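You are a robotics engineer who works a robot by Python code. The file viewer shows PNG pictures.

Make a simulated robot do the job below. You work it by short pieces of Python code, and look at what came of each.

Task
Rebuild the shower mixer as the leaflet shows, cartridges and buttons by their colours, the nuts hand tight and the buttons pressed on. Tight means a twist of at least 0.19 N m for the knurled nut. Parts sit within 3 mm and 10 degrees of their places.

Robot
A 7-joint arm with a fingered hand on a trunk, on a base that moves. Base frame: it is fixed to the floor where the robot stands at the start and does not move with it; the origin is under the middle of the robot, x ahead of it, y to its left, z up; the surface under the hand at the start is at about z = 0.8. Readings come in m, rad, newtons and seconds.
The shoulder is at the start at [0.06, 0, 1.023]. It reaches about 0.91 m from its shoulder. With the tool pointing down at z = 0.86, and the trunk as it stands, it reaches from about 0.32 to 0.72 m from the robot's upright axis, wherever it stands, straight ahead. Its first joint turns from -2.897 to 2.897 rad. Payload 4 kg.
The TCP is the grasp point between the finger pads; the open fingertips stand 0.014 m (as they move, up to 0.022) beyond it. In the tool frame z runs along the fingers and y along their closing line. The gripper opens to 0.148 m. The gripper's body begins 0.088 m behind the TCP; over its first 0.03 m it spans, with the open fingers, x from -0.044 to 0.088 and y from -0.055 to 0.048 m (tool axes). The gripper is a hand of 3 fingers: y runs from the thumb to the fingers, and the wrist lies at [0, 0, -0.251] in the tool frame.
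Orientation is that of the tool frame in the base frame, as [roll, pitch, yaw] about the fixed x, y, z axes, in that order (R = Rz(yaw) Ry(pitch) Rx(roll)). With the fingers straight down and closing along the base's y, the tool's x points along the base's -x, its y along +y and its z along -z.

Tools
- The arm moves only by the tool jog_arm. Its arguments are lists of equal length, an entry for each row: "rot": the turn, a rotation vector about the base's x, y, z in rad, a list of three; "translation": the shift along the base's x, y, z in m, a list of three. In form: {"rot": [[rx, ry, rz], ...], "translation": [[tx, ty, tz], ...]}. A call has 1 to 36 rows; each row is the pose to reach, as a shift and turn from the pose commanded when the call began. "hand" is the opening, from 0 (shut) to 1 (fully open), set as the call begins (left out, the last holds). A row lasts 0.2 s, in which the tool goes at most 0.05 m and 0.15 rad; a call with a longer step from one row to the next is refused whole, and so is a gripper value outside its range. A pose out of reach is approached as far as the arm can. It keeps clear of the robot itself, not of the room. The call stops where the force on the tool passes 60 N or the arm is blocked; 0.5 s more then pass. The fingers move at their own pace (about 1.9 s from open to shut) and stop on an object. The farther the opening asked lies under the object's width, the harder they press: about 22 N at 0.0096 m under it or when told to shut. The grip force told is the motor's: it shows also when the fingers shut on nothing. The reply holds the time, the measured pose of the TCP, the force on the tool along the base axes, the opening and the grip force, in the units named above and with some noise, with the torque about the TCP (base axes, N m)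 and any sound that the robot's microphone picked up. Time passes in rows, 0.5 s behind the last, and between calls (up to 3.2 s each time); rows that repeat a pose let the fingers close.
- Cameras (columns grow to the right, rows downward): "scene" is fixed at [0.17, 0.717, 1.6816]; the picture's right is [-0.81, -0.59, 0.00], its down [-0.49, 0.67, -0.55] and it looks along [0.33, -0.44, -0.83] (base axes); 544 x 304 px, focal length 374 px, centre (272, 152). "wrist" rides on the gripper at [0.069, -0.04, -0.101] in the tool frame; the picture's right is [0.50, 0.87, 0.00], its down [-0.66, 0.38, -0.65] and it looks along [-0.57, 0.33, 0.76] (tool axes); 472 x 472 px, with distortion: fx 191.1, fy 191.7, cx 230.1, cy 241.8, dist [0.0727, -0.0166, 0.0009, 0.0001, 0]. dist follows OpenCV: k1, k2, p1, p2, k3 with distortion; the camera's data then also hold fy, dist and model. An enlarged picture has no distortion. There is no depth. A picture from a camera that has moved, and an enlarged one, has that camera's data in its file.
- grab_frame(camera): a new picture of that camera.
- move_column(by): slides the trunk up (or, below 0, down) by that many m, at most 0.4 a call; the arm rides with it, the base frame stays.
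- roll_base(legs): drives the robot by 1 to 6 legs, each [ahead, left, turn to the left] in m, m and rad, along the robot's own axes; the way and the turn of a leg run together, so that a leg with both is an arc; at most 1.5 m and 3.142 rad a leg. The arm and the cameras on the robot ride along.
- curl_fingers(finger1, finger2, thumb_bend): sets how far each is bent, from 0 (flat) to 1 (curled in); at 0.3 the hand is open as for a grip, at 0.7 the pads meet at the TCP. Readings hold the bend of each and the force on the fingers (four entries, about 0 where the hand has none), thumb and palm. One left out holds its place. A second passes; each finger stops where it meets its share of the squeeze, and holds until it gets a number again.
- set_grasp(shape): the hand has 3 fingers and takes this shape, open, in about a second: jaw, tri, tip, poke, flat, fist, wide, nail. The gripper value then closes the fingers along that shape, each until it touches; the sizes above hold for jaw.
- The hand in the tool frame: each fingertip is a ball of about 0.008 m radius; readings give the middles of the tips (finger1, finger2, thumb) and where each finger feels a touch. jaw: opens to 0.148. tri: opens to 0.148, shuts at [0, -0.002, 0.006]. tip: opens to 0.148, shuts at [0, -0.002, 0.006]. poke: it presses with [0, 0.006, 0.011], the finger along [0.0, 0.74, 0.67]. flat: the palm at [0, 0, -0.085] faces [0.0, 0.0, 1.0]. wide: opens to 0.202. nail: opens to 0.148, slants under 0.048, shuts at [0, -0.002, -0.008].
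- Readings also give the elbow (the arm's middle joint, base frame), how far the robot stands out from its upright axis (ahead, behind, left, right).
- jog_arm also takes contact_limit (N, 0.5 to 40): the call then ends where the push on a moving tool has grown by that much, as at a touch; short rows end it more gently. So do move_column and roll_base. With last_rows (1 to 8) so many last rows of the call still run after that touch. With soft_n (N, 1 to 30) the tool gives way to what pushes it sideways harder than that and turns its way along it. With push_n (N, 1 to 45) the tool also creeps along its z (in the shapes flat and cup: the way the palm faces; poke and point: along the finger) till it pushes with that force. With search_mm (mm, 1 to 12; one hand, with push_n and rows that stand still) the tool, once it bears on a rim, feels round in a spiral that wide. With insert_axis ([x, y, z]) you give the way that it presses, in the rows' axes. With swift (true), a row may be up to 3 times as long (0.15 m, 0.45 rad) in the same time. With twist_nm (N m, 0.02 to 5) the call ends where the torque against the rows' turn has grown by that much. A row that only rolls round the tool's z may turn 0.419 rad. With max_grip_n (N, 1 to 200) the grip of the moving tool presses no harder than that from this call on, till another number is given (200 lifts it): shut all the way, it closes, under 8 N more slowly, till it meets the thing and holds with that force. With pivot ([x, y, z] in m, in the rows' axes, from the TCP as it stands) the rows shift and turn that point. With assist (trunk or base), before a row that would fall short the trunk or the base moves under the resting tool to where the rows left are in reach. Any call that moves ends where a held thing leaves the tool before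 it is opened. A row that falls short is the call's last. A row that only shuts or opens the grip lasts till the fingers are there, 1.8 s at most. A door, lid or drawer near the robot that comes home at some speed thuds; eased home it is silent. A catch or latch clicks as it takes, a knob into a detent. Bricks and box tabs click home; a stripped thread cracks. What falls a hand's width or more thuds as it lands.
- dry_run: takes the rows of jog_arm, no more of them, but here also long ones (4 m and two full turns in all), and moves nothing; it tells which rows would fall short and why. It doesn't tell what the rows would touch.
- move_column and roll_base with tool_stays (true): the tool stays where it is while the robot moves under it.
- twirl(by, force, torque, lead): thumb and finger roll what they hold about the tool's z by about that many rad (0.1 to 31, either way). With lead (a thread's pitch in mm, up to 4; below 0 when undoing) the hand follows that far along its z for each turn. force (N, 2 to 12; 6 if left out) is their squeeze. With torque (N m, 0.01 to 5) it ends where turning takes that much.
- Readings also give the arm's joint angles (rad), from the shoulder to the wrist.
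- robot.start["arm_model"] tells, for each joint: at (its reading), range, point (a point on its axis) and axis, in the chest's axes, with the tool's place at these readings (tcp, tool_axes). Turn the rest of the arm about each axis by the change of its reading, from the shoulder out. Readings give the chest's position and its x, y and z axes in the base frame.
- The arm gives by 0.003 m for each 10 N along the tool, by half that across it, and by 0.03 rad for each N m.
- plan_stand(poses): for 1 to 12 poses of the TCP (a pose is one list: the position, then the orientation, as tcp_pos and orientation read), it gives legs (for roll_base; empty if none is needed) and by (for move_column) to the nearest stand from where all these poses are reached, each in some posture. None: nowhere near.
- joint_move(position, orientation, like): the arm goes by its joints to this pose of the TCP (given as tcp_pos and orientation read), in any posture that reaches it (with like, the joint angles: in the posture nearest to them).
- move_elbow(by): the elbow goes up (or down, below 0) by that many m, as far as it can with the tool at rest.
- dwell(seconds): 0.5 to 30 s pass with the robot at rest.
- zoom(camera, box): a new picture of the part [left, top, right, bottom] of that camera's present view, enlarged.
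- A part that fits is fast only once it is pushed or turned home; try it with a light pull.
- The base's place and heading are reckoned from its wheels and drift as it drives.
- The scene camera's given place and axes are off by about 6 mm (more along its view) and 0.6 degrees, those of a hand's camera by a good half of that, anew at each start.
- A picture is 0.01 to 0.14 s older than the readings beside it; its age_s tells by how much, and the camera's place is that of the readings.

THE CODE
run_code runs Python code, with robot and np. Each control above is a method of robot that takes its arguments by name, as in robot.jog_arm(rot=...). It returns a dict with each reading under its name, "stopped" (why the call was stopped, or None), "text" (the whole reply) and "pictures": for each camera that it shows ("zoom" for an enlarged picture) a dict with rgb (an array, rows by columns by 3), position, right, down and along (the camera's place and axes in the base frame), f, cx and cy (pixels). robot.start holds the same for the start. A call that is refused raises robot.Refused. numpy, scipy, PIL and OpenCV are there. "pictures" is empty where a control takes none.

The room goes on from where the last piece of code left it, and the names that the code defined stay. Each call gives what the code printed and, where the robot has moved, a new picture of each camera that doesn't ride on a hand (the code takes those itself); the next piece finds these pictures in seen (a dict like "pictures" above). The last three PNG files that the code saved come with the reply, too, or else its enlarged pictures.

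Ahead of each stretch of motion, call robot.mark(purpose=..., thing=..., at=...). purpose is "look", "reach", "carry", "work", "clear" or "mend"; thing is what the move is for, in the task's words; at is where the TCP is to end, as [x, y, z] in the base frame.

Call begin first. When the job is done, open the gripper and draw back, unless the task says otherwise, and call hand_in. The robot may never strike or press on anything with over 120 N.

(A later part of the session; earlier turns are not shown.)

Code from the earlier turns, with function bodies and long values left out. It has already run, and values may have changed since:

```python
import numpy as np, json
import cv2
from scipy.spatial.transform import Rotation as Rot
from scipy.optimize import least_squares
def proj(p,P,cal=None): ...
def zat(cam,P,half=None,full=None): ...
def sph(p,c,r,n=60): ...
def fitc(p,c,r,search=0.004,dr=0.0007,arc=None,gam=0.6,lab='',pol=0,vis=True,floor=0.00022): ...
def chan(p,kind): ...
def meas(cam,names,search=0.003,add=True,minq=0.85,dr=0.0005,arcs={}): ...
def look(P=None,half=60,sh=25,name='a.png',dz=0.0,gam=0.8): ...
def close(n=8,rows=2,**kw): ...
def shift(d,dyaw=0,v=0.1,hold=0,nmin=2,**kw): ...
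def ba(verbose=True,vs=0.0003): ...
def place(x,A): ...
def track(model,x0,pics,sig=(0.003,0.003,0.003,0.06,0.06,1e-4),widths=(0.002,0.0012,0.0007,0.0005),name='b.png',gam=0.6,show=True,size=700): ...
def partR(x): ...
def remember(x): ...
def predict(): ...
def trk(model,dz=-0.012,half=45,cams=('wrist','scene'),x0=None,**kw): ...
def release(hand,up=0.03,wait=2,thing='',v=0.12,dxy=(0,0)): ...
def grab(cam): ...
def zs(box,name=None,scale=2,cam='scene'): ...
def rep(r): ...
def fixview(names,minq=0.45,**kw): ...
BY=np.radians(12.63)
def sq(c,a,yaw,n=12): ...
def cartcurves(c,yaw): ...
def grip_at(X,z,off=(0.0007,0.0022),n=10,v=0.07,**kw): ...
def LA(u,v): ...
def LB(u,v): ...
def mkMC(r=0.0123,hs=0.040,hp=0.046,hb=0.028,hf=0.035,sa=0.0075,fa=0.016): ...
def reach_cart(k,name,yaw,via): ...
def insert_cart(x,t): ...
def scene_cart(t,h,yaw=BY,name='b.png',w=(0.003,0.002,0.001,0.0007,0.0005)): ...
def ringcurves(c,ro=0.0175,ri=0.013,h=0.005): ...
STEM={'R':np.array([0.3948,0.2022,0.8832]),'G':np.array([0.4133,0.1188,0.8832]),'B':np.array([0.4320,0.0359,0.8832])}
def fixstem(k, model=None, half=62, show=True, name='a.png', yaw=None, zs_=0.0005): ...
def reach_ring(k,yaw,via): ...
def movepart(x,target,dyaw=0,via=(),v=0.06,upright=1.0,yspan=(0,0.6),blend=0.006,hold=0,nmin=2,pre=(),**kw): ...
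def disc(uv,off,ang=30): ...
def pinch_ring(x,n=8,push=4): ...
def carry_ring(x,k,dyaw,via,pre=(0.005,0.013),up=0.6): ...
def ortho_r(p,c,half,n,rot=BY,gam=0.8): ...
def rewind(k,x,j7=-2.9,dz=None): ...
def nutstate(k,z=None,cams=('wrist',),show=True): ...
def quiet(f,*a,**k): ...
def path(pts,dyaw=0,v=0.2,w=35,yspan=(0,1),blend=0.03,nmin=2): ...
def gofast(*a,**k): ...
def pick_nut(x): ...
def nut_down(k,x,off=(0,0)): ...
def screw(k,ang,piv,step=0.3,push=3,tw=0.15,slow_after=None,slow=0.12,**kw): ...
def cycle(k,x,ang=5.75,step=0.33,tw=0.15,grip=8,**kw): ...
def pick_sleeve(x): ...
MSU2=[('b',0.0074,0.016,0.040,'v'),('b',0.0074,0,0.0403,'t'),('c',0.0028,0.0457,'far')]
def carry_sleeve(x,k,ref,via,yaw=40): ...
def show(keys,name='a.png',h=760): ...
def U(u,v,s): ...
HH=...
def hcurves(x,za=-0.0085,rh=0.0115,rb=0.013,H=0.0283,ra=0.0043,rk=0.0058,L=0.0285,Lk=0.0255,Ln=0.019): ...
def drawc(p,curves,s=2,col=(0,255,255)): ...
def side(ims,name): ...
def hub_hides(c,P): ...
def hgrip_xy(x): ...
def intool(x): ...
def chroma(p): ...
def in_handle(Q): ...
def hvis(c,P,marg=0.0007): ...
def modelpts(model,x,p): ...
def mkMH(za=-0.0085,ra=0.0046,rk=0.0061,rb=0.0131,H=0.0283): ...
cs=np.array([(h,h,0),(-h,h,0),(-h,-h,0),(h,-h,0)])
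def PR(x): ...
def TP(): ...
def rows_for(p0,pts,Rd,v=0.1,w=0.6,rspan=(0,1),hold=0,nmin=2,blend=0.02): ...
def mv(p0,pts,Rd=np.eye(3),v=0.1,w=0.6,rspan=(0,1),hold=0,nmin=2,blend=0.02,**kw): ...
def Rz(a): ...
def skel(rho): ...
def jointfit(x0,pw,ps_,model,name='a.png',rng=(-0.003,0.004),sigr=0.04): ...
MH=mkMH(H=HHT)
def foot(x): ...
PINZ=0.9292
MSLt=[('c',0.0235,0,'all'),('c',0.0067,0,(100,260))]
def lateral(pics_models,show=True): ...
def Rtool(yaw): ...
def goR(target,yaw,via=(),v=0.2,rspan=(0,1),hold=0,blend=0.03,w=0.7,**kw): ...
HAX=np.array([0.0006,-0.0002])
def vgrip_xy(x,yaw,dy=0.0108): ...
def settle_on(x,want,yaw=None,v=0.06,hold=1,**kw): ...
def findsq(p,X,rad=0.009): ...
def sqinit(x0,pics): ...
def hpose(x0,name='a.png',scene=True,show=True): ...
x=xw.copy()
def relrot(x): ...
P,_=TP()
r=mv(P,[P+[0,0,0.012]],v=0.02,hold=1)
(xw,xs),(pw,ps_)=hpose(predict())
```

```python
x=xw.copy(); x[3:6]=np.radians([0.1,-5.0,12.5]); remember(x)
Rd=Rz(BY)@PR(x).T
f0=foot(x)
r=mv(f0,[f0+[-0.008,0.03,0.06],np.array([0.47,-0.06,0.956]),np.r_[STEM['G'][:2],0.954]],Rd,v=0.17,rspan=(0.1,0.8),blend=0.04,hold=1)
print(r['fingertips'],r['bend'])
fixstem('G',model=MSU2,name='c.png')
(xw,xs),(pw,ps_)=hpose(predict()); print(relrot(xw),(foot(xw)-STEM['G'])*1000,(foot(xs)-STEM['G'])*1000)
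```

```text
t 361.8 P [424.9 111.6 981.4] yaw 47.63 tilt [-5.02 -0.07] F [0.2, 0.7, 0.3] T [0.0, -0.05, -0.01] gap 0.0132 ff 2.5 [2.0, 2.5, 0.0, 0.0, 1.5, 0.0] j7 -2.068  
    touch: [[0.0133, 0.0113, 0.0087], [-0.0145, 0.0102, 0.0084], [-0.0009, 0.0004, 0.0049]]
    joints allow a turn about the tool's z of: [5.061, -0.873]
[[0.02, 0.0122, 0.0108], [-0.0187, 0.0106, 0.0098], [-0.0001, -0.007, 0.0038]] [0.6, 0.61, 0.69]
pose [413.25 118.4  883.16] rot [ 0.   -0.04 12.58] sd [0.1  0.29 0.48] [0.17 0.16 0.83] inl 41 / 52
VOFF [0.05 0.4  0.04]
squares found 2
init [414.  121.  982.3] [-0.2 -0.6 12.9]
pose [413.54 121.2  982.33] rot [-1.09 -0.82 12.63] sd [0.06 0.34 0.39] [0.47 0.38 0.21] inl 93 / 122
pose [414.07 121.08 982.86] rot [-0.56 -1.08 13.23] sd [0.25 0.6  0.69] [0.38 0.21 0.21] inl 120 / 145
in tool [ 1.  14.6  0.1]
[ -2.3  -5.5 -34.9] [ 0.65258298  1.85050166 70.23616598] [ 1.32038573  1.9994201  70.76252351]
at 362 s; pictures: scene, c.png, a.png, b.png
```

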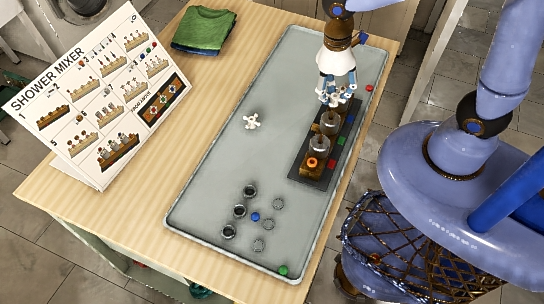

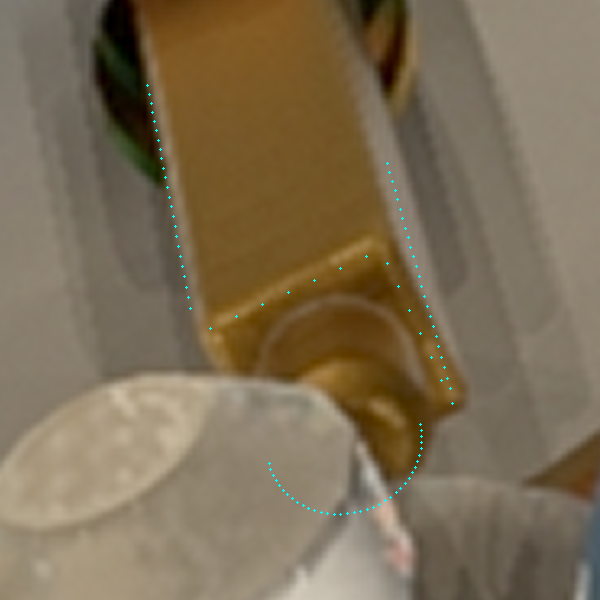

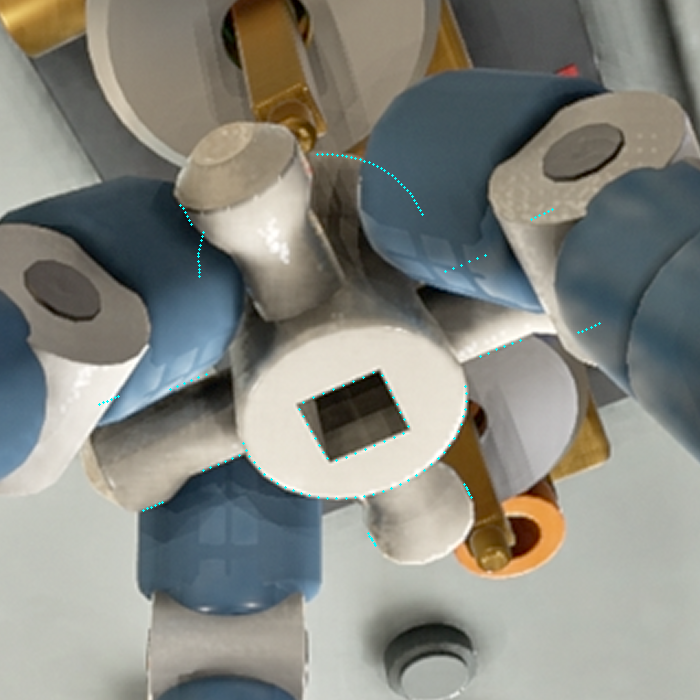

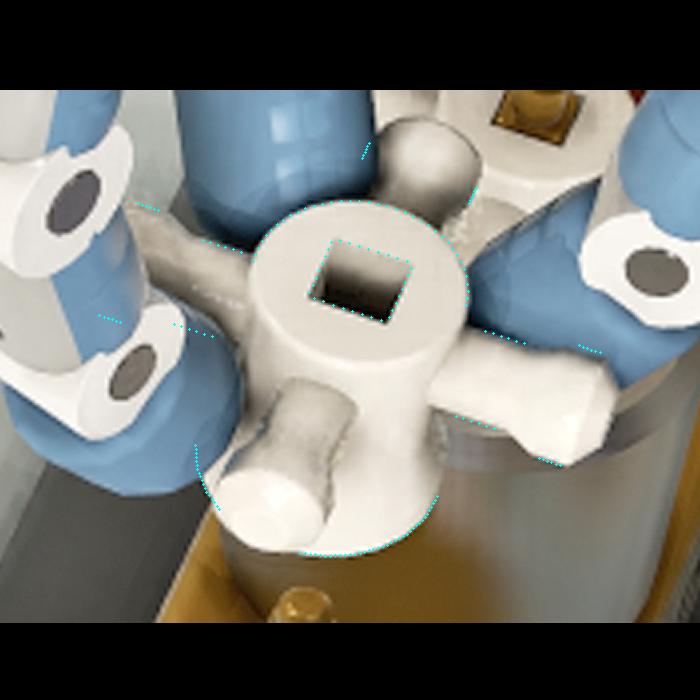

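```python
x=(xw+xs)/2; x[0]+=0.00015; remember(x)
Rd=Rz(BY)@PR(x).T
r=mv(foot(x),[np.r_[STEM['G'][:2],PINZ+0.003]],Rd,v=0.04,hold=1)
xp=predict(); print((foot(xp)-STEM['G'])*1000)
(xw,xs),(pw,ps_)=hpose(xp); print(relrot(xw),(foot(xw)-STEM['G'])*1000,(foot(xs)-STEM['G'])*1000)
fixstem('R',model=MSU2,name='c.png')
(xw,),_=hpose(xw,scene=False,show=False); print((foot(xw)-STEM['G'])*1000)
```

```text
t 362.8 P [424.7 108.4 959.7] yaw 47.72 tilt [-5.67  0.76] F [0.2, -0.7, -0.4] T [-0.03, 0.02, 0.02] gap 0.0132 ff 2.7 [1.9, 2.4, 0.0, 0.0, 1.3, 0.0] j7 -2.087  
    touch: [[0.014, 0.0101, 0.0082], [-0.0156, 0.0105, 0.0083], [-0.0017, -0.0002, 0.0048]]
    joints allow a turn about the tool's z of: [5.061, -0.873]
[ 0.54797684 -1.30042149 48.96878537]
squares found 2
init [414.  117.2 961.1] [ 1.   1.3 13.1]
pose [413.27 117.02 961.42] rot [-0.68 -0.66 12.59] sd [0.06 0.28 0.3 ] [0.39 0.28 0.17] inl 120 / 128
pose [414.25 117.37 961.66] rot [ 0.17 -0.62 12.62] sd [0.25 0.6  0.7 ] [0.38 0.22 0.27] inl 121 / 140
in tool [ 1.4 14.3 -0.5]
[ -2.8  -5.9 -35. ] [ 0.30948883 -2.12214564 49.32227724] [ 1.26674199 -1.34527242 49.56308337]
pose [394.2  201.99 883.12] rot [ 1.000e-02 -6.000e-02  1.214e+01] sd [0.13 0.63 0.46] [0.17 0.15 0.78] inl 64 / 68
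VOFF [0.6  0.21 0.08]
squares found 1
init [414.  116.6 961.9] [-0.7 -0.9 12.3]
pose [413.88 116.9  961.87] rot [-0.73 -1.   12.49] sd [0.06 0.27 0.29] [0.39 0.32 0.19] inl 115 / 126
in tool [ 1.7 14.1 -0.9]
[ 1.07740064 -2.26344877 49.78110077]
at 363 s; pictures: scene, a.png, b.png, c.png
```

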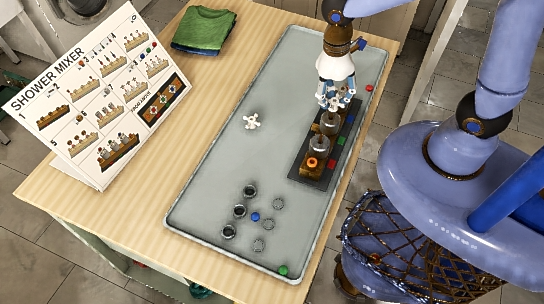

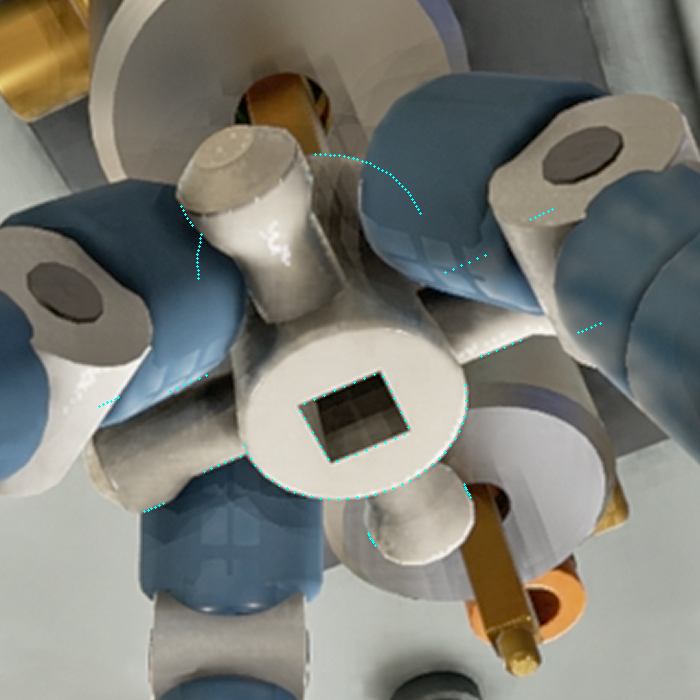

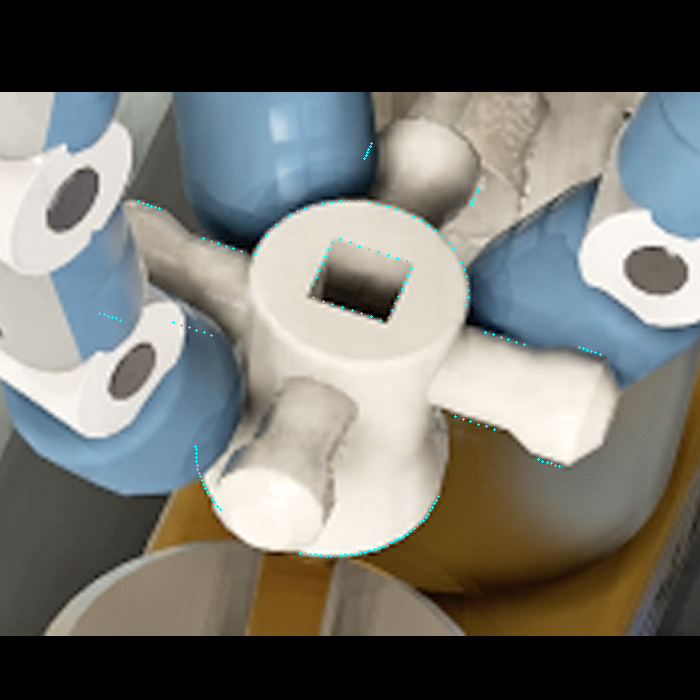

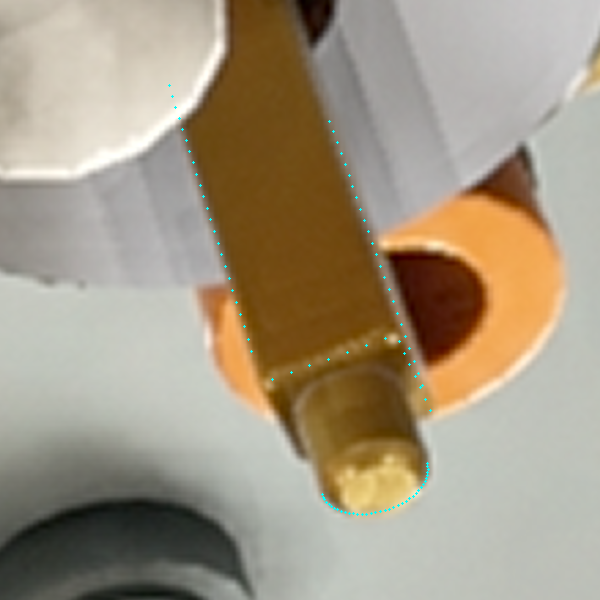

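```python
f0=np.r_[STEM['G'][:2]+[0.0011,-0.0015],0.9328]
remember(xw)
r=mv(f0,[np.r_[STEM['G'][:2],0.9305],np.r_[STEM['G'][:2],0.8938]],v=0.018,blend=0.0005,contact_limit=2)
xp=predict(); print((foot(xp)-STEM['G'])*1000)
pw=zat('wrist',xp[:3]-[0,0,0.012],80); ps_=zat('scene',xp[:3]-[0,0,0.012],24)
xs=track(MH,xp,[ps_],sig=(0.001,0.001,0.004,0.04,0.04,0.04),widths=(0.002,0.0012,0.0007,0.0005,0.0004),name='a.png')
side([drawc(pw,[],2),drawc(ps_,[],3).crop((350,0,1300,912))],'b.png')
```

```text
t 366.1 P [422.8 109.5 920.2] yaw 47.72 tilt [-6.28  0.77] F [1.0, -1.5, -0.4] T [0.0, 0.05, -0.01] gap 0.0094 ff 2.4 [1.2, 1.4, 0.0, 0.0, 2.1, 0.0] j7 -2.061 STOP: stopped in row 12: the force on the tool changed by as much as was asked; the commanded pose now lies on the row's line, as far along as the tool got
    touch: [[0.0129, 0.0106, 0.0089], [-0.0137, 0.0103, 0.0078], [-0.0009, 0.0002, 0.0037]]
    joints allow a turn about the tool's z of: [5.236, -1.047]
    stopped in row 12: the force on the tool changed by as much as was asked; the commanded pose now lies on the row's line, as far along as the tool got
[-1.68611204 -1.34744777 10.37611467]
pose [412.56 118.61 922.  ] rot [ 0.06 -0.68 12.29] sd [0.33 0.8  0.99] [0.42 0.22 0.21] inl 110 / 115
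at 366 s; pictures: scene, a.png, b.png
```

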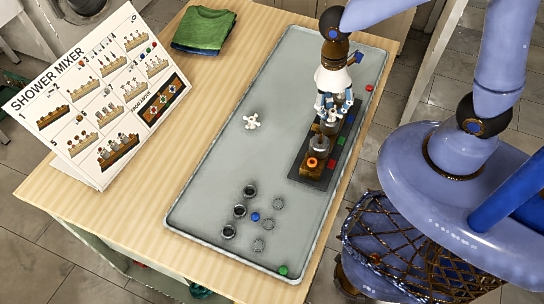

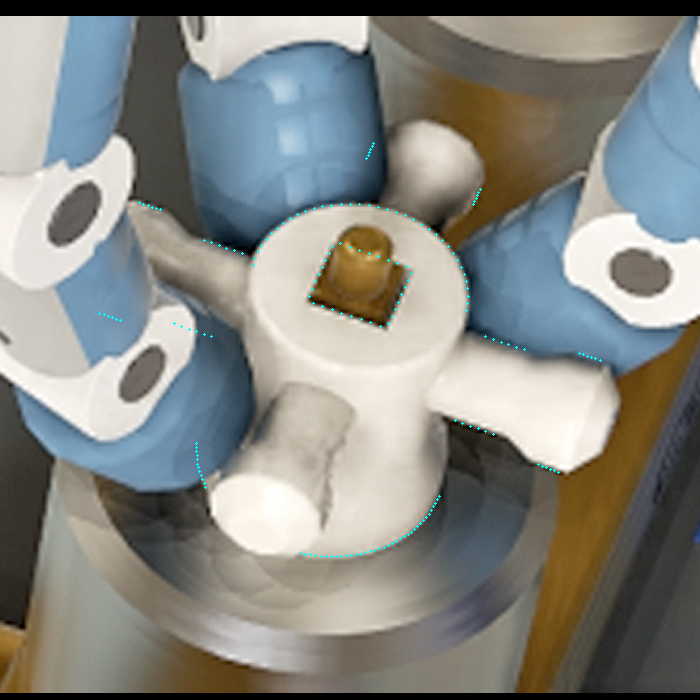

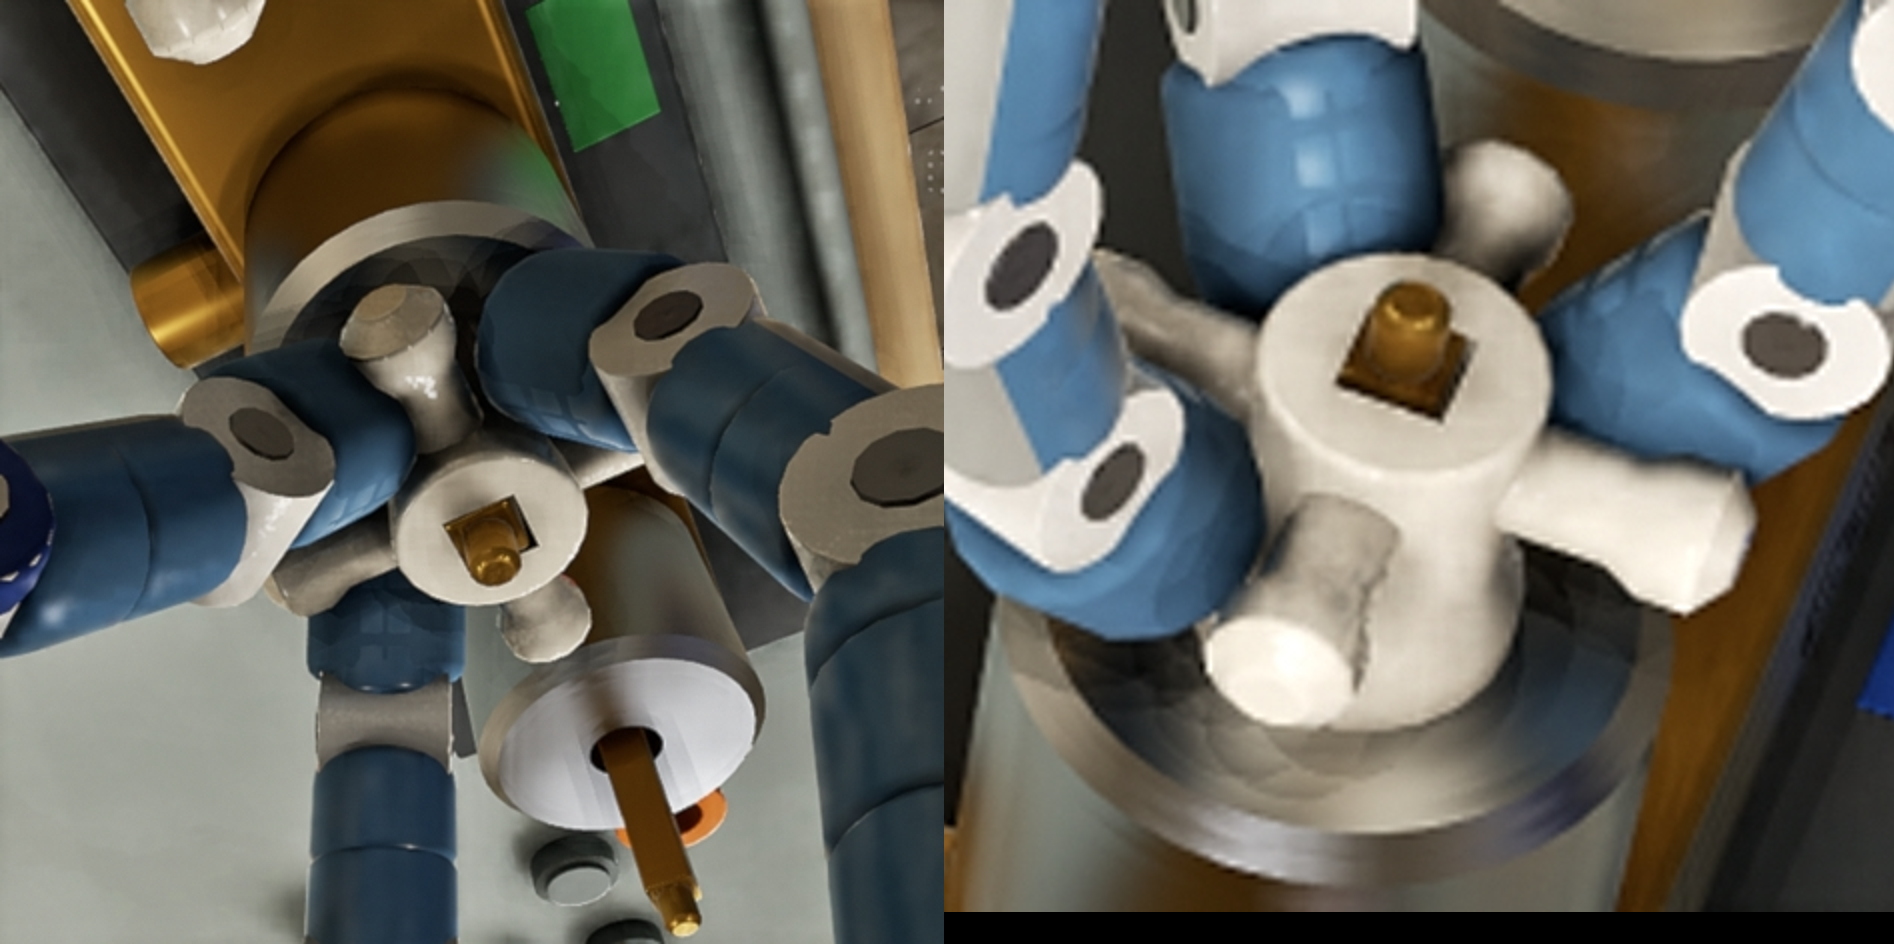

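```python
def clearance(x,rhos,dz=(0.0078,)*3,d=np.zeros(3)):
    P,R=TP(); out=[]
    L=np.linspace(0.011,0.026,16); rr=np.interp(L,[0,0.019,0.022,0.026],[0.0046,0.0046,0.0061,0.0061])
    for a,r_,z in zip((30,150,270),rhos,dz):
        c=P+d+R@np.array([HAX[0]+r_*np.cos(np.radians(a)),HAX[1]+r_*np.sin(np.radians(a)),z]); c=PR(x).T@(c-x[:3]); m=9
        for k in range(4):
            A=np.outer(L,[np.cos(k*np.pi/2),np.sin(k*np.pi/2)]); m=min(m,(np.linalg.norm(A-c[:2],axis=1)-rr-0.008).min())
        out.append(m*1000)
    return np.round(out,1)
(xw,),_=hpose(np.r_[xs[:2],0.9235,xs[3:]],scene=False,show=False)
for r_ in [0.008,0.015,0.022,0.026,0.03,0.034,0.038,0.042]: print(r_,clearance(xw,(max(r_,0.022),max(r_,0.021),r_)))
```

```text
squares found 0
Traceback (most recent call last):
  File "code160", line 10, in <module>
    (xw,),_=hpose(np.r_[xs[:2],0.9235,xs[3:]],scene=False,show=False)
            ~~~~~^^^^^^^^^^^^^^^^^^^^^^^^^^^^^^^^^^^^^^^^^^^^^^^^^^^^
  File "code155", line 33, in hpose
    y=sqinit(x0,pics)
  File "code155", line 28, in sqinit
    y=least_squares(res,y,x_scale=[1e-3]*3+[0.05]*3).x
      ~~~~~~~~~~~~~^^^^^^^^^^^^^^^^^^^^^^^^^^^^^^^^^
  File "code155", line 27, in res
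    return np.r_[np.concatenate([(np.array([proj(p,q)[:2] for q in X])-c_).ravel() for p,c_ in prs]),(z[:3]-x0[:3])/0.004,(z[3:]-x0[3:])/0.12]
                 ~~~~~~~~~~~~~~^^^^^^^^^^^^^^^^^^^^^^^^^^^^^^^^^^^^^^^^^^^^^^^^^^^^^^^^^^^^^^^^^^^^^
ValueError: need at least one array to concatenate
at 366 s; pictures: 1551_zoom.png
```

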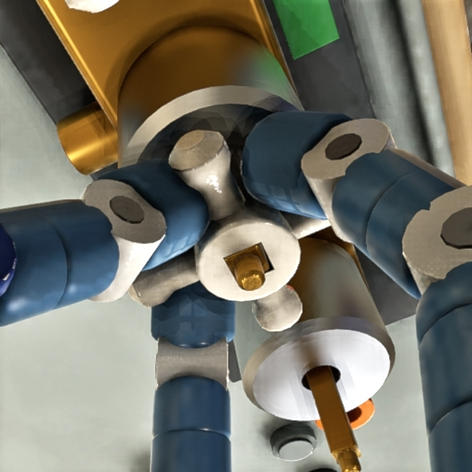

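```python
xw=trk(MH,dz=-0.01,half=75,x0=predict(),cams=('wrist',),sig=(0.002,0.002,0.002,0.02,0.02,0.05),show=False)
for r_ in [0.008,0.015,0.022,0.026,0.03,0.034,0.038,0.042]: print(r_,clearance(xw,(max(r_,0.022),max(r_,0.021),r_)))
```

```text
pred [411.42 117.81 922.47] [-0.71 -0.38 12.48]
pose [411.58 118.41 922.7 ] rot [ 0.07 -0.86 11.96] sd [0.06 0.31 0.33] [0.41 0.28 0.19] inl 107 / 116
in tool [ 1.12 14.44 -1.13]
0.008 [ 0.9 -4.6 -0.9]
0.015 [ 0.9 -4.6  2.4]
0.022 [ 0.9 -3.8  6.7]
0.026 [ 0.4 -1.1  9.6]
0.03 [ 0.2  2.2 12.8]
0.034 [ 0.6  5.7 16.2]
0.038 [ 1.4  9.3 19.7]
0.042 [ 3.2 11.  23.3]
at 366 s; pictures: 1554_zoom.png
```

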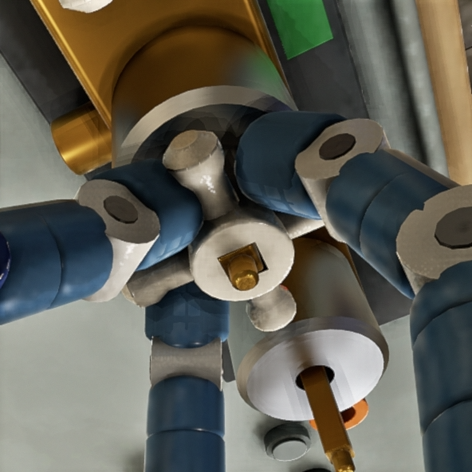

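```python
P,R=TP()
robot.mark(purpose='clear',thing='second cross handle',at=[P[0],P[1],P[2]+0.04])
d=R@np.array([0,-0.001,0])
tr=[d*0.5,d,d,d,d+[0,0,0.008],d+[0,0,0.024],d+[0,0,0.040]]
r=robot.jog_arm(rot=[[0,0,0]]*len(tr),translation=np.array(tr).tolist(),hand=0.064/0.148); rep(r); print(r['fingertips'])
xg=trk(MH,dz=-0.01,half=60,x0=np.r_[STEM['G'][:2],0.9235,0,0,BY],cams=('wrist',),sig=(0.002,0.002,0.002,0.02,0.02,0.1),name='c.png')
x=HH['hB'].copy(); ya=np.degrees(x[5])+45; g=vgrip_xy(x,ya)
robot.mark(purpose='reach',thing='third cross handle',at=[g[0],g[1],0.833])
goR([g[0],g[1],0.860],ya,via=[[0.54,0.165,0.955]],rspan=(0.05,0.8),hand=0.058/0.148,hold=1)
x=trk(MH,dz=-0.01,half=65,x0=x,cams=('wrist',),sig=(0.002,0.002,0.001,0.003,0.003,0.05))
```

```text
t 369.1 P [423.9 109.2 960.9] yaw 47.75 tilt [-6.25  0.75] F [0.1, 0.1, -0.2] T [0.02, 0.06, -0.03] gap 0.0649 ff 0.0 [0.1, 0.1, 0.0, 0.0, 0.0, 0.1] j7 -2.086  
    joints allow a turn about the tool's z of: [5.061, -0.873]
[[0.0355, 0.0199, 0.006], [-0.0351, 0.0205, 0.0061], [0.0004, -0.0402, 0.0063]]
pred [413.3 118.8 923.5] [ 0.    0.   12.63]
pose [412.02 118.6  923.28] rot [ 0.9   0.06 12.12] sd [0.05 0.29 0.43] [0.4  0.17 0.11] inl 150 / 158
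in tool [-1.38 11.71 38.79]
t 371.1 P [621.5 205.7 858.1] yaw 49.5 tilt [0.03 0.06] F [-1.2, 0.1, -0.1] T [-0.01, -0.04, -0.02] gap 0.0583 ff 0.0 [0.1, 0.0, 0.0, 0.1, 0.0, 0.0] j7 -1.88  
    joints allow a turn about the tool's z of: [5.585, -1.396]
pred [614.2 211.5 832.5] [0.  0.  4.7]
pose [613.14 211.44 831.14] rot [ 0.06 -0.06  5.04] sd [0.04 0.22 0.33] [0.16 0.13 0.13] inl 133 / 148
in tool [ 1.11 10.13 26.95]
at 371 s; pictures: scene, c.png, b.png
```

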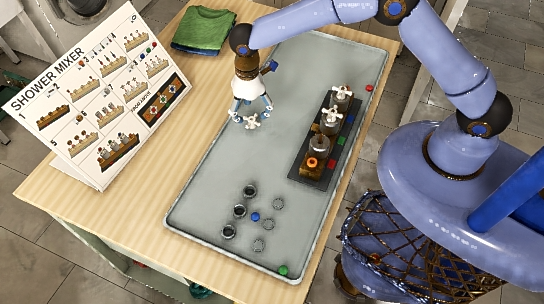

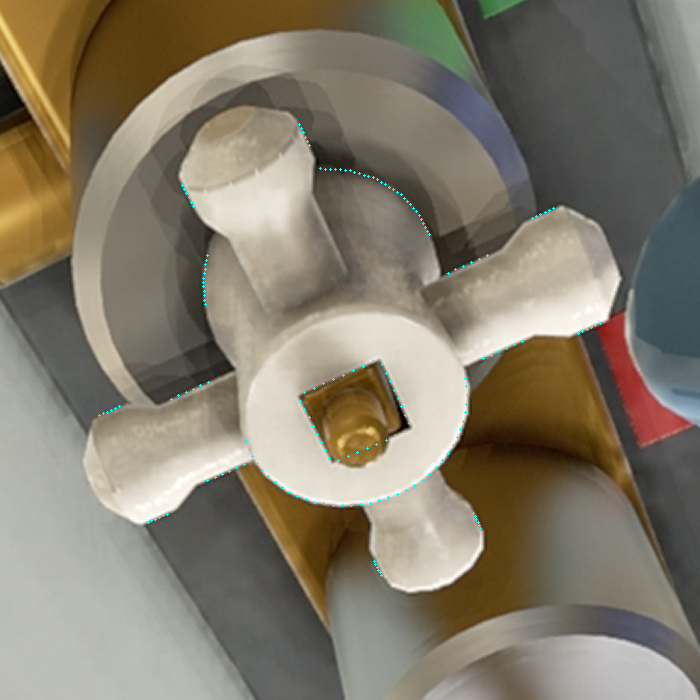

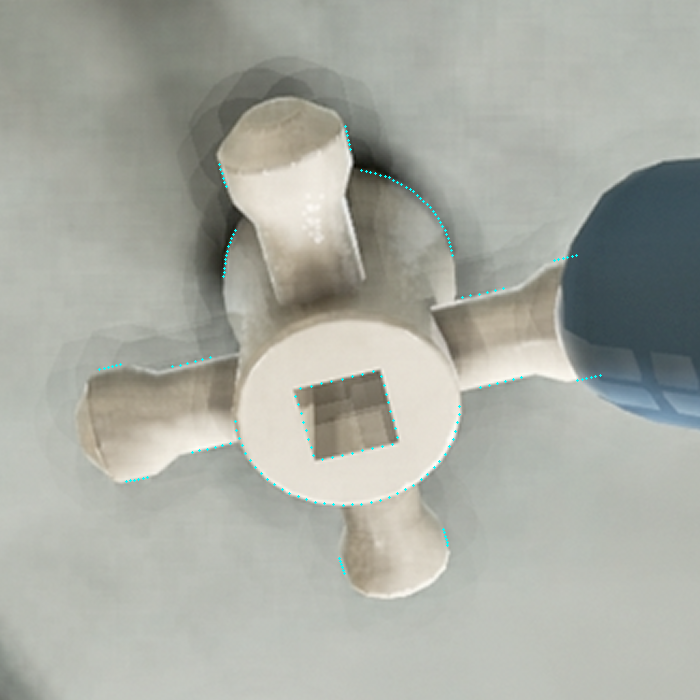

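```python
WANT=np.array([0.0007,0.0110,-0.0001])
settle_on(x,WANT,yaw=np.degrees(x[5])+45)
x=trk(MH,dz=-0.01,half=80,x0=x,cams=('wrist',),sig=(0.002,0.002,0.002,0.003,0.003,0.05))
q,_=intool(x); print((q-WANT)*1000)
```

```text
t 372.2 P [623.8 203.8 833.4] yaw 49.92 tilt [0.1  0.15] F [0.3, -0.3, 1.2] T [0.0, 0.03, 0.0] gap 0.0583 ff 0.1 [0.0, 0.0, 0.0, 0.0, 0.0, 0.1] j7 -1.881  
    joints allow a turn about the tool's z of: [5.585, -1.396]
pred [613.14 211.44 831.14] [ 0.06 -0.06  5.04]
pose [614.57 210.36 832.93] rot [ 0.08 -0.09  5.01] sd [0.04 0.23 0.28] [0.16 0.13 0.13] inl 136 / 146
in tool [ 0.95 11.25  0.5 ]
[0.25087397 0.24982641 0.60051082]
at 372 s; pictures: scene, b.png
```

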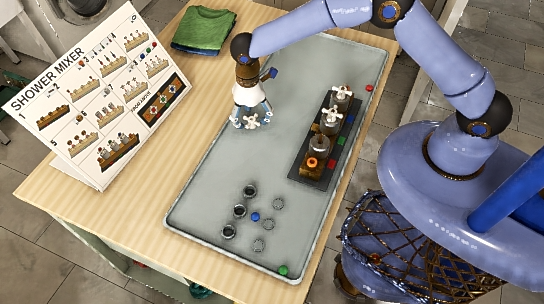

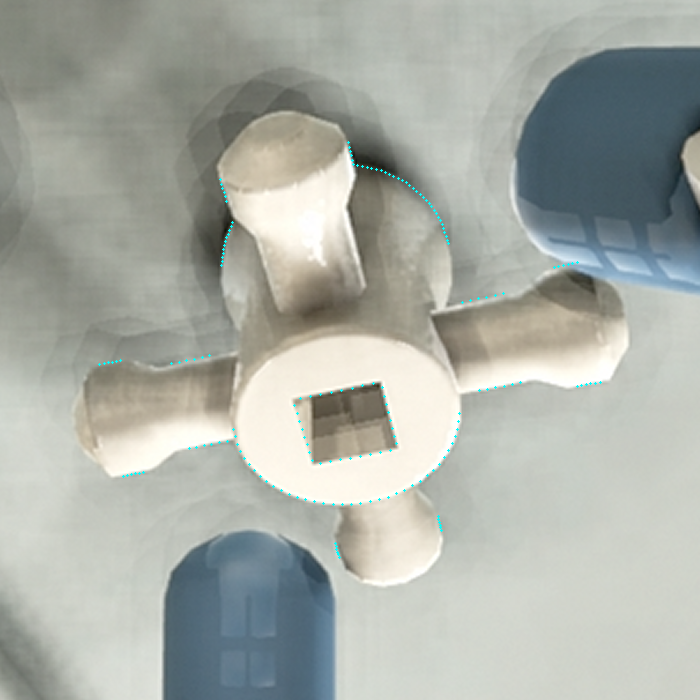

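```python
r=robot.curl_fingers(finger1=0.7,finger2=0.7,thumb_bend=0.75); rep(r)
r=robot.dwell(seconds=1.3); rep(r); print(r['fingertips'],r['bend'])
(xw,xs),(pw,ps_)=hpose(x); print(relrot(xw))
```

```text
t 373.5 P [623.7 203.6 833.5] yaw 49.92 tilt [0.12 0.15] F [0.2, 0.8, -0.4] T [-0.02, 0.01, -0.01] gap 0.0355 ff 0.1 [0.0, 0.1, 0.0, 0.1, 0.0, 0.0] j7 -1.881  
    mean force: [0.13, 0.04, 0.21]
t 374.8 P [623.7 203.6 833.6] yaw 49.91 tilt [0.12 0.15] F [0.3, -0.7, -0.2] T [0.01, -0.01, -0.03] gap 0.0128 ff 3.5 [2.0, 2.0, 0.1, 0.1, 1.9, 0.0] j7 -1.881  
    mean force: [0.05, 0.04, 0.03]
    touch: [[0.0137, 0.0116, 0.0092], [-0.0157, 0.0105, 0.0084], [-0.0017, 0.0005, 0.0039]]
[[0.0209, 0.0128, 0.01], [-0.0198, 0.0116, 0.0101], [-0.0002, -0.0073, 0.0042]] [0.6, 0.61, 0.69]
squares found 2
init [612.6 213.5 832.1] [-0.6 -4.2 13.2]
pose [612.49 213.11 832.78] rot [ 0.38 -4.14 13.27] sd [0.05 0.33 0.38] [0.49 0.33 0.17] inl 105 / 114
pose [612.4  213.37 832.43] rot [ 0.22 -4.14 13.82] sd [0.4  0.46 0.75] [0.43 0.25 0.24] inl 128 / 138
in tool [-0.  14.7  0.9]
[ -0.7  -4.  -36.6]
at 375 s; pictures: scene, a.png, b.png
```

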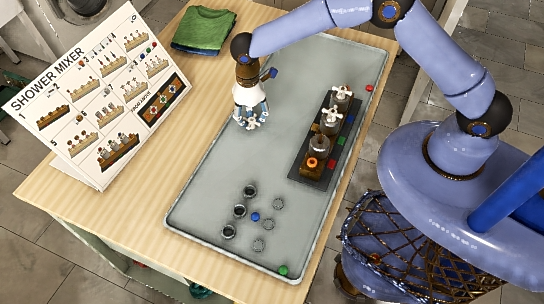

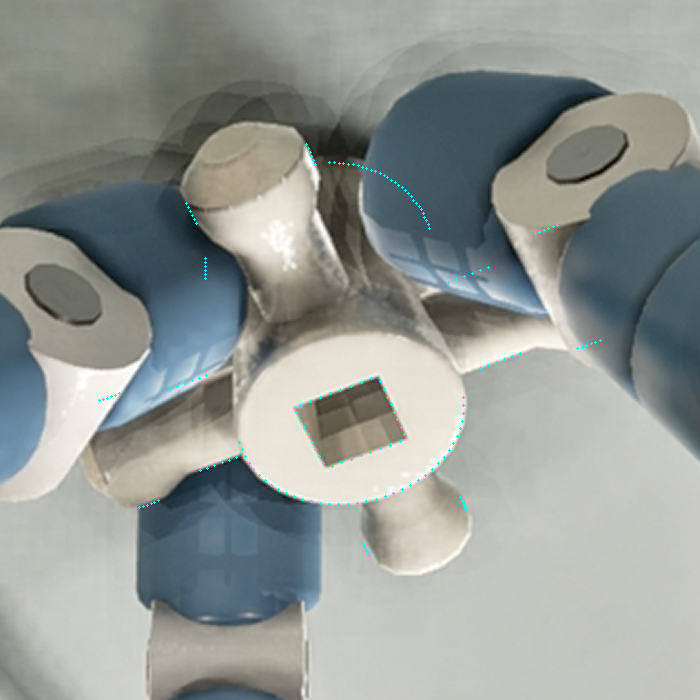

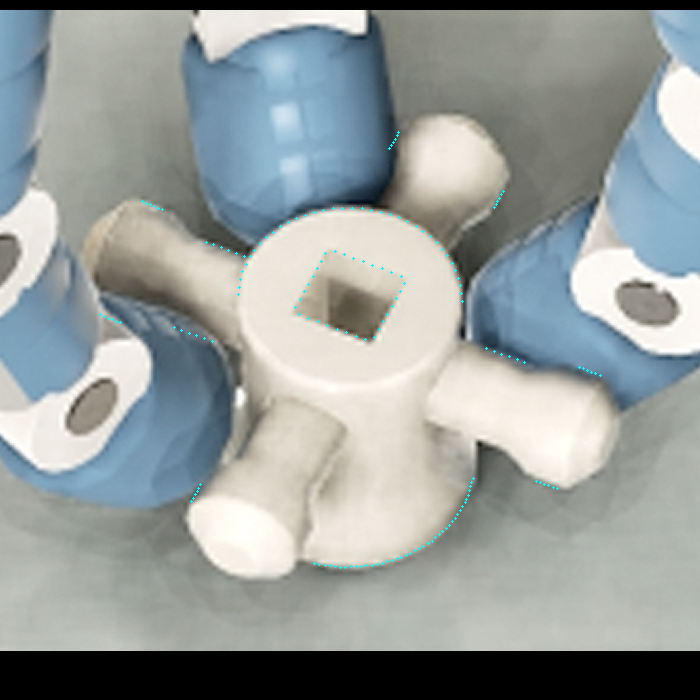

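```python
x=(xw+xs)/2; remember(x)
xc=x.copy(); xc[3:6]+=np.radians([-1.0,-1.0,0.8])
Rd=Rz(BY)@PR(xc).T
f0=foot(x)
robot.mark(purpose='carry',thing='third cross handle to the red stem',at=[STEM['R'][0]+0.01,STEM['R'][1]-0.009,0.922])
r=mv(f0,[f0+[0,0,0.03],np.array([0.48,0.205,0.954]),np.r_[STEM['R'][:2],0.954]],Rd,v=0.15,rspan=(0.15,0.8),blend=0.03,hold=1)
print(r['fingertips'],r['bend'])
fixstem('R',model=MSU2,name='c.png')
(xw,xs),(pw,ps_)=hpose(predict()); print(relrot(xw),(foot(xw)-STEM['R'])*1000,(foot(xs)-STEM['R'])*1000)
```

```text
t 377.2 P [406.2 193.  981.4] yaw 48.16 tilt [-4.87  0.98] F [0.9, 0.2, -0.7] T [-0.02, 0.01, 0.01] gap 0.0126 ff 3.0 [1.8, 2.6, 0.0, 0.0, 1.8, 0.0] j7 -1.854  
    touch: [[0.0143, 0.011, 0.0087], [-0.0148, 0.0108, 0.0075], [-0.0014, -0.0009, 0.005]]
    joints allow a turn about the tool's z of: [4.887, -1.222]
[[0.0209, 0.0128, 0.01], [-0.0196, 0.011, 0.0098], [0.0001, -0.007, 0.0042]] [0.6, 0.61, 0.69]
pose [395.09 203.04 883.26] rot [-1.000e-02  1.000e-02  1.283e+01] sd [0.1  0.31 0.48] [0.17 0.16 0.86] inl 43 / 54
VOFF [-0.29 -0.84 -0.06]
squares found 2
init [395.1 201.3 982.6] [-0.5 -0.  11.4]
pose [394.67 201.8  982.05] rot [ 0.33 -0.59 11.28] sd [0.06 0.37 0.35] [0.65 0.43 0.22] inl 108 / 124
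pose [395.31 201.34 983.03] rot [-0.58 -0.72 11.7 ] sd [0.25 0.55 0.72] [0.43 0.19 0.19] inl 126 / 136
in tool [ 0.4 14.8  0.5]
[ -1.7  -5.2 -36.8] [ 0.16563986 -0.23036564 69.94806751] [ 0.87657744 -1.15646922 70.93658327]
at 377 s; pictures: scene, c.png, a.png, b.png
```

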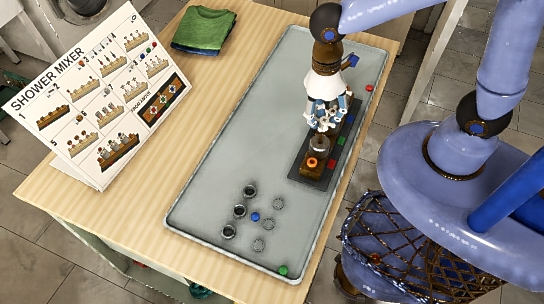

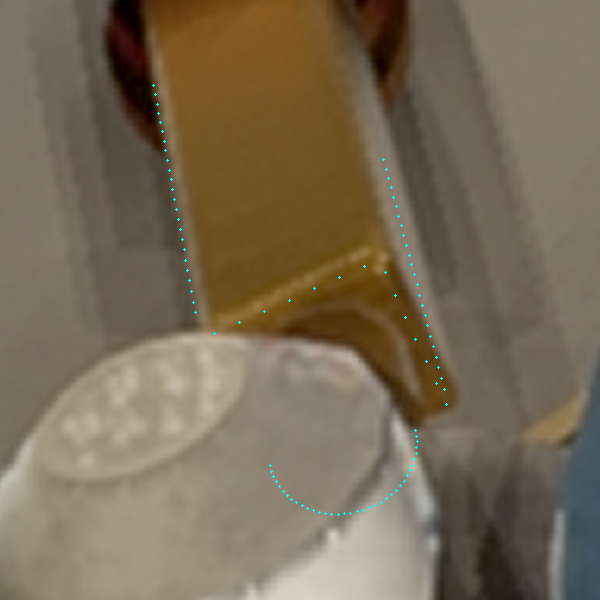

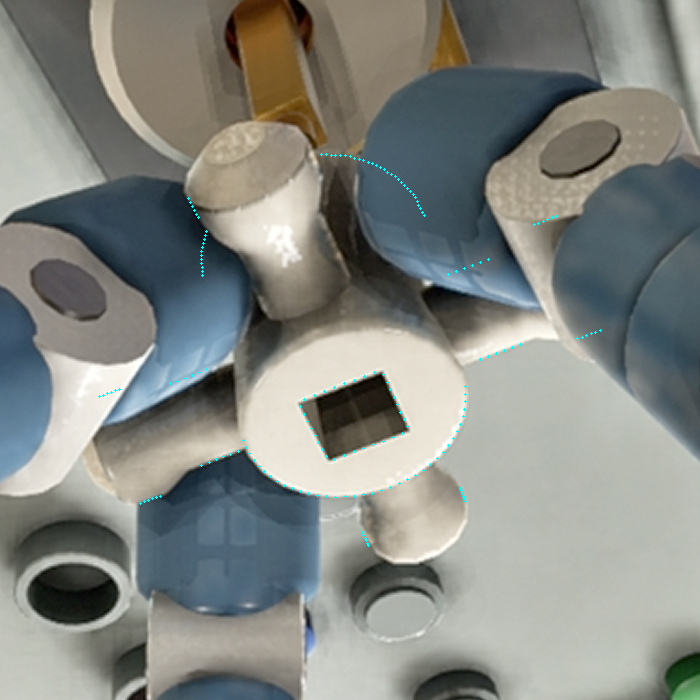

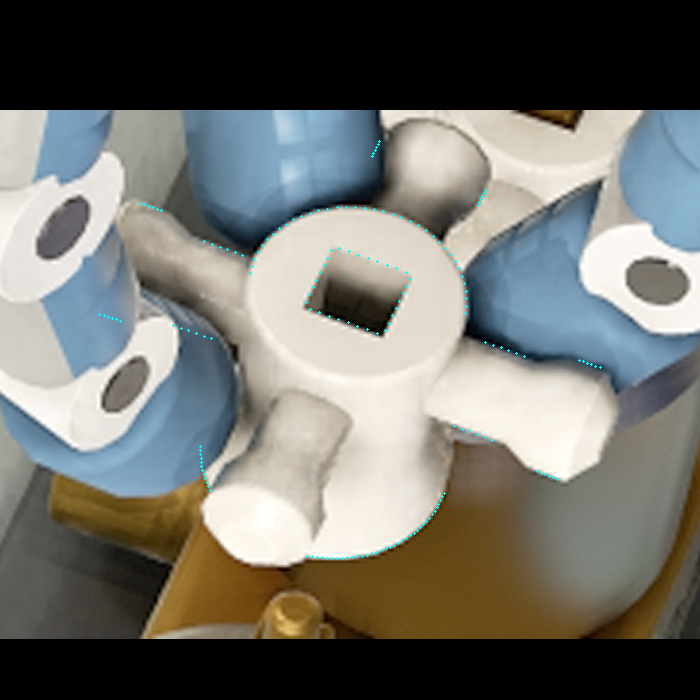

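```python
x=(xw+xs)/2; remember(x)
Rd=Rz(BY)@PR(x).T
r=mv(foot(x),[np.r_[STEM['R'][:2],PINZ+0.003]],Rd,v=0.04,hold=1)
xp=predict(); print((foot(xp)-STEM['R'])*1000)
(xw,xs),(pw,ps_)=hpose(xp); print(relrot(xw),(foot(xw)-STEM['R'])*1000,(foot(xs)-STEM['R'])*1000)
psl=zat('scene',np.r_[STEM['R'][:2],0.8945],22)
SLR=track(MSLt,np.r_[STEM['R'][:2],0.8945,0,0,0],[psl],sig=(0.002,0.002,0.0001,0.0005,0.0005,1e-4),show=False)
pwl=zat('wrist',np.r_[STEM['R'][:2],0.89],50)
wl=track([('c',0.0235,0,(100,260)),('c',0.0067,0,(100,260)),('c',0.0265,-0.043,(135,225))],SLR,[pwl],sig=(0.002,0.002,0.001,0.0005,0.0005,1e-4),name='c.png')
print((SLR[:3]-wl[:3])*1000,(foot(xw)+SLR[:3]-wl[:3]-STEM['R'])*1000)
```

```text
t 378.2 P [405.2 191.6 960.8] yaw 49.34 tilt [-5.61  0.97] F [0.2, 0.3, 0.0] T [0.02, -0.02, 0.01] gap 0.0126 ff 2.6 [1.8, 2.5, 0.0, 0.1, 1.7, 0.0] j7 -1.866  
    touch: [[0.0144, 0.0107, 0.009], [-0.0151, 0.0096, 0.0078], [-0.002, 0.0002, 0.0047]]
    joints allow a turn about the tool's z of: [4.887, -1.222]
[-0.76176613 -1.44127634 50.00084243]
squares found 2
init [394.6 201.5 961.2] [ 0.1  0.7 12.1]
pose [393.66 201.28 961.49] rot [-0.74 -0.51 12.09] sd [0.06 0.33 0.35] [0.45 0.32 0.19] inl 102 / 113
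pose [394.96 201.69 961.81] rot [-0.62 -0.16 13.03] sd [0.24 0.54 0.73] [0.36 0.18 0.15] inl 137 / 146
in tool [ 0.2 15.   0.6]
[ -3.   -5.6 -37.1] [-0.87707224 -1.28919632 49.39646413] [ 0.24756318 -0.82352659 49.71623115]
pose [394.49 203.09 894.49] rot [ 0.  0. -0.] sd [0.05 0.08 0.1 ] [0.03 0.03 0.01] inl 87 / 89
pose [393.46 202.85 894.74] rot [0. 0. 0.] sd [0.12 0.37 0.79] [0.03 0.03 0.01] inl 15 / 26
[ 1.02411069  0.24240456 -0.24588427] [ 0.14703845 -1.04679176 49.15057986]
at 378 s; pictures: scene, a.png, b.png, c.png
```

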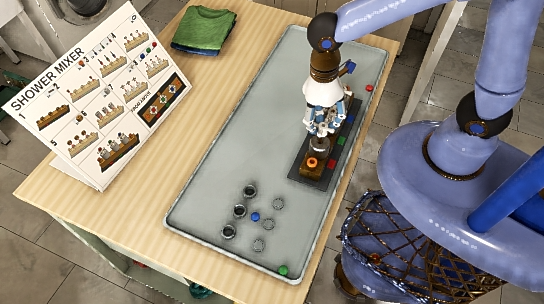

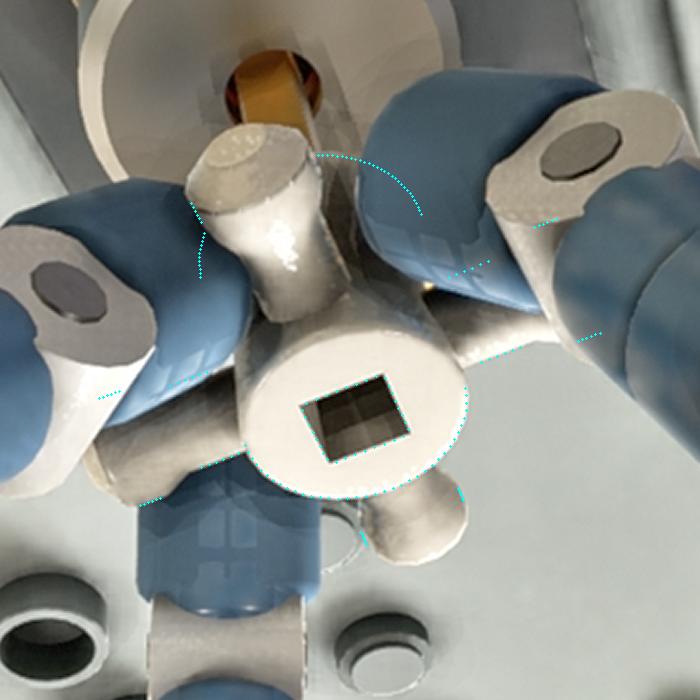

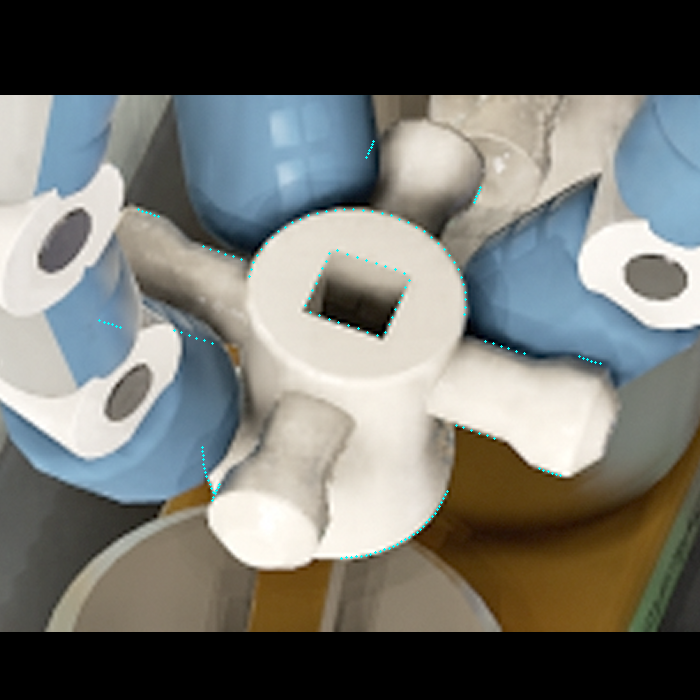

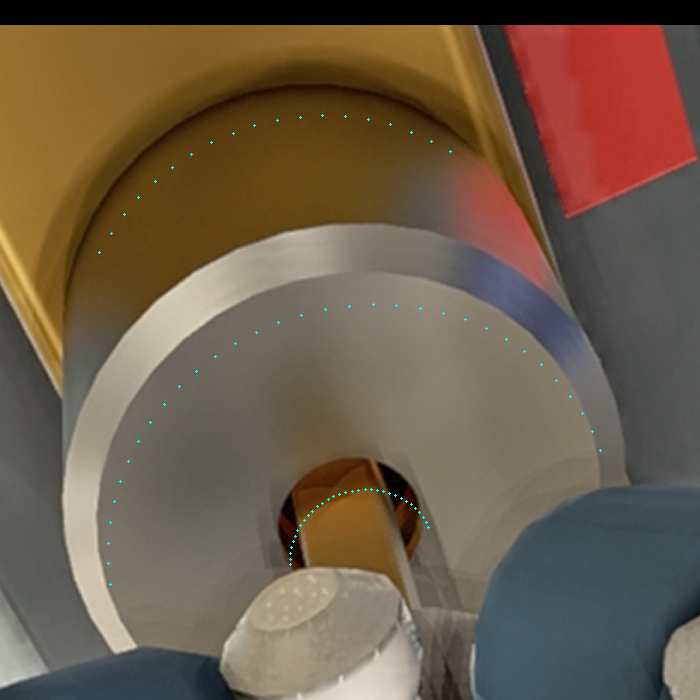

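```python
MSLw=[('c',0.0235,0,(100,260)),('c',0.0067,0,(100,260)),('c',0.0265,-0.043,(135,225)),('c',0.0265,-0.003,(110,250))]
for z in (0.8915,0.8925,0.8935):
    SLR=track(MSLt,np.r_[STEM['R'][:2],z,0,0,0],[psl],sig=(0.002,0.002,0.0001,0.0005,0.0005,1e-4),show=False)
    wl=track(MSLw,np.r_[0.394,0.2010,z,0,0,0],[pwl],sig=(0.002,0.002,0.001,0.0005,0.0005,1e-4),name='c.png')
    print(z,(SLR[:3]-wl[:3])*1000,(foot(xw)+SLR[:3]-wl[:3]-STEM['R'])*1000)
```

```text
pose [395.33 201.18 891.51] rot [-0. -0. -0.] sd [0.05 0.08 0.1 ] [0.03 0.03 0.01] inl 90 / 92
pose [393.97 200.76 892.29] rot [-0. -0.  0.] sd [0.04 0.15 0.39] [0.03 0.03 0.01] inl 93 / 108
0.8915 [ 1.35632716  0.4169734  -0.7773489 ] [ 0.47925492 -0.87222292 48.61911523]
pose [395.05 201.81 892.51] rot [-0.  0. -0.] sd [0.05 0.08 0.1 ] [0.03 0.03 0.01] inl 90 / 91
pose [393.97 200.68 892.49] rot [-0. -0.  0.] sd [0.04 0.15 0.39] [0.03 0.03 0.01] inl 93 / 107
0.8925 [1.07139085 1.12933333 0.0150648 ] [ 0.19431861 -0.15986299 49.41152893]
pose [394.76 202.45 893.5 ] rot [0. 0. 0.] sd [0.05 0.08 0.1 ] [0.03 0.03 0.01] inl 89 / 91
pose [393.98 200.6  892.72] rot [-0. -0. -0.] sd [0.04 0.15 0.39] [0.03 0.03 0.01] inl 92 / 107
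0.8935 [0.78306039 1.85044783 0.78279301] [-0.09401186  0.56125151 50.17925714]
at 378 s; pictures: c.png
```

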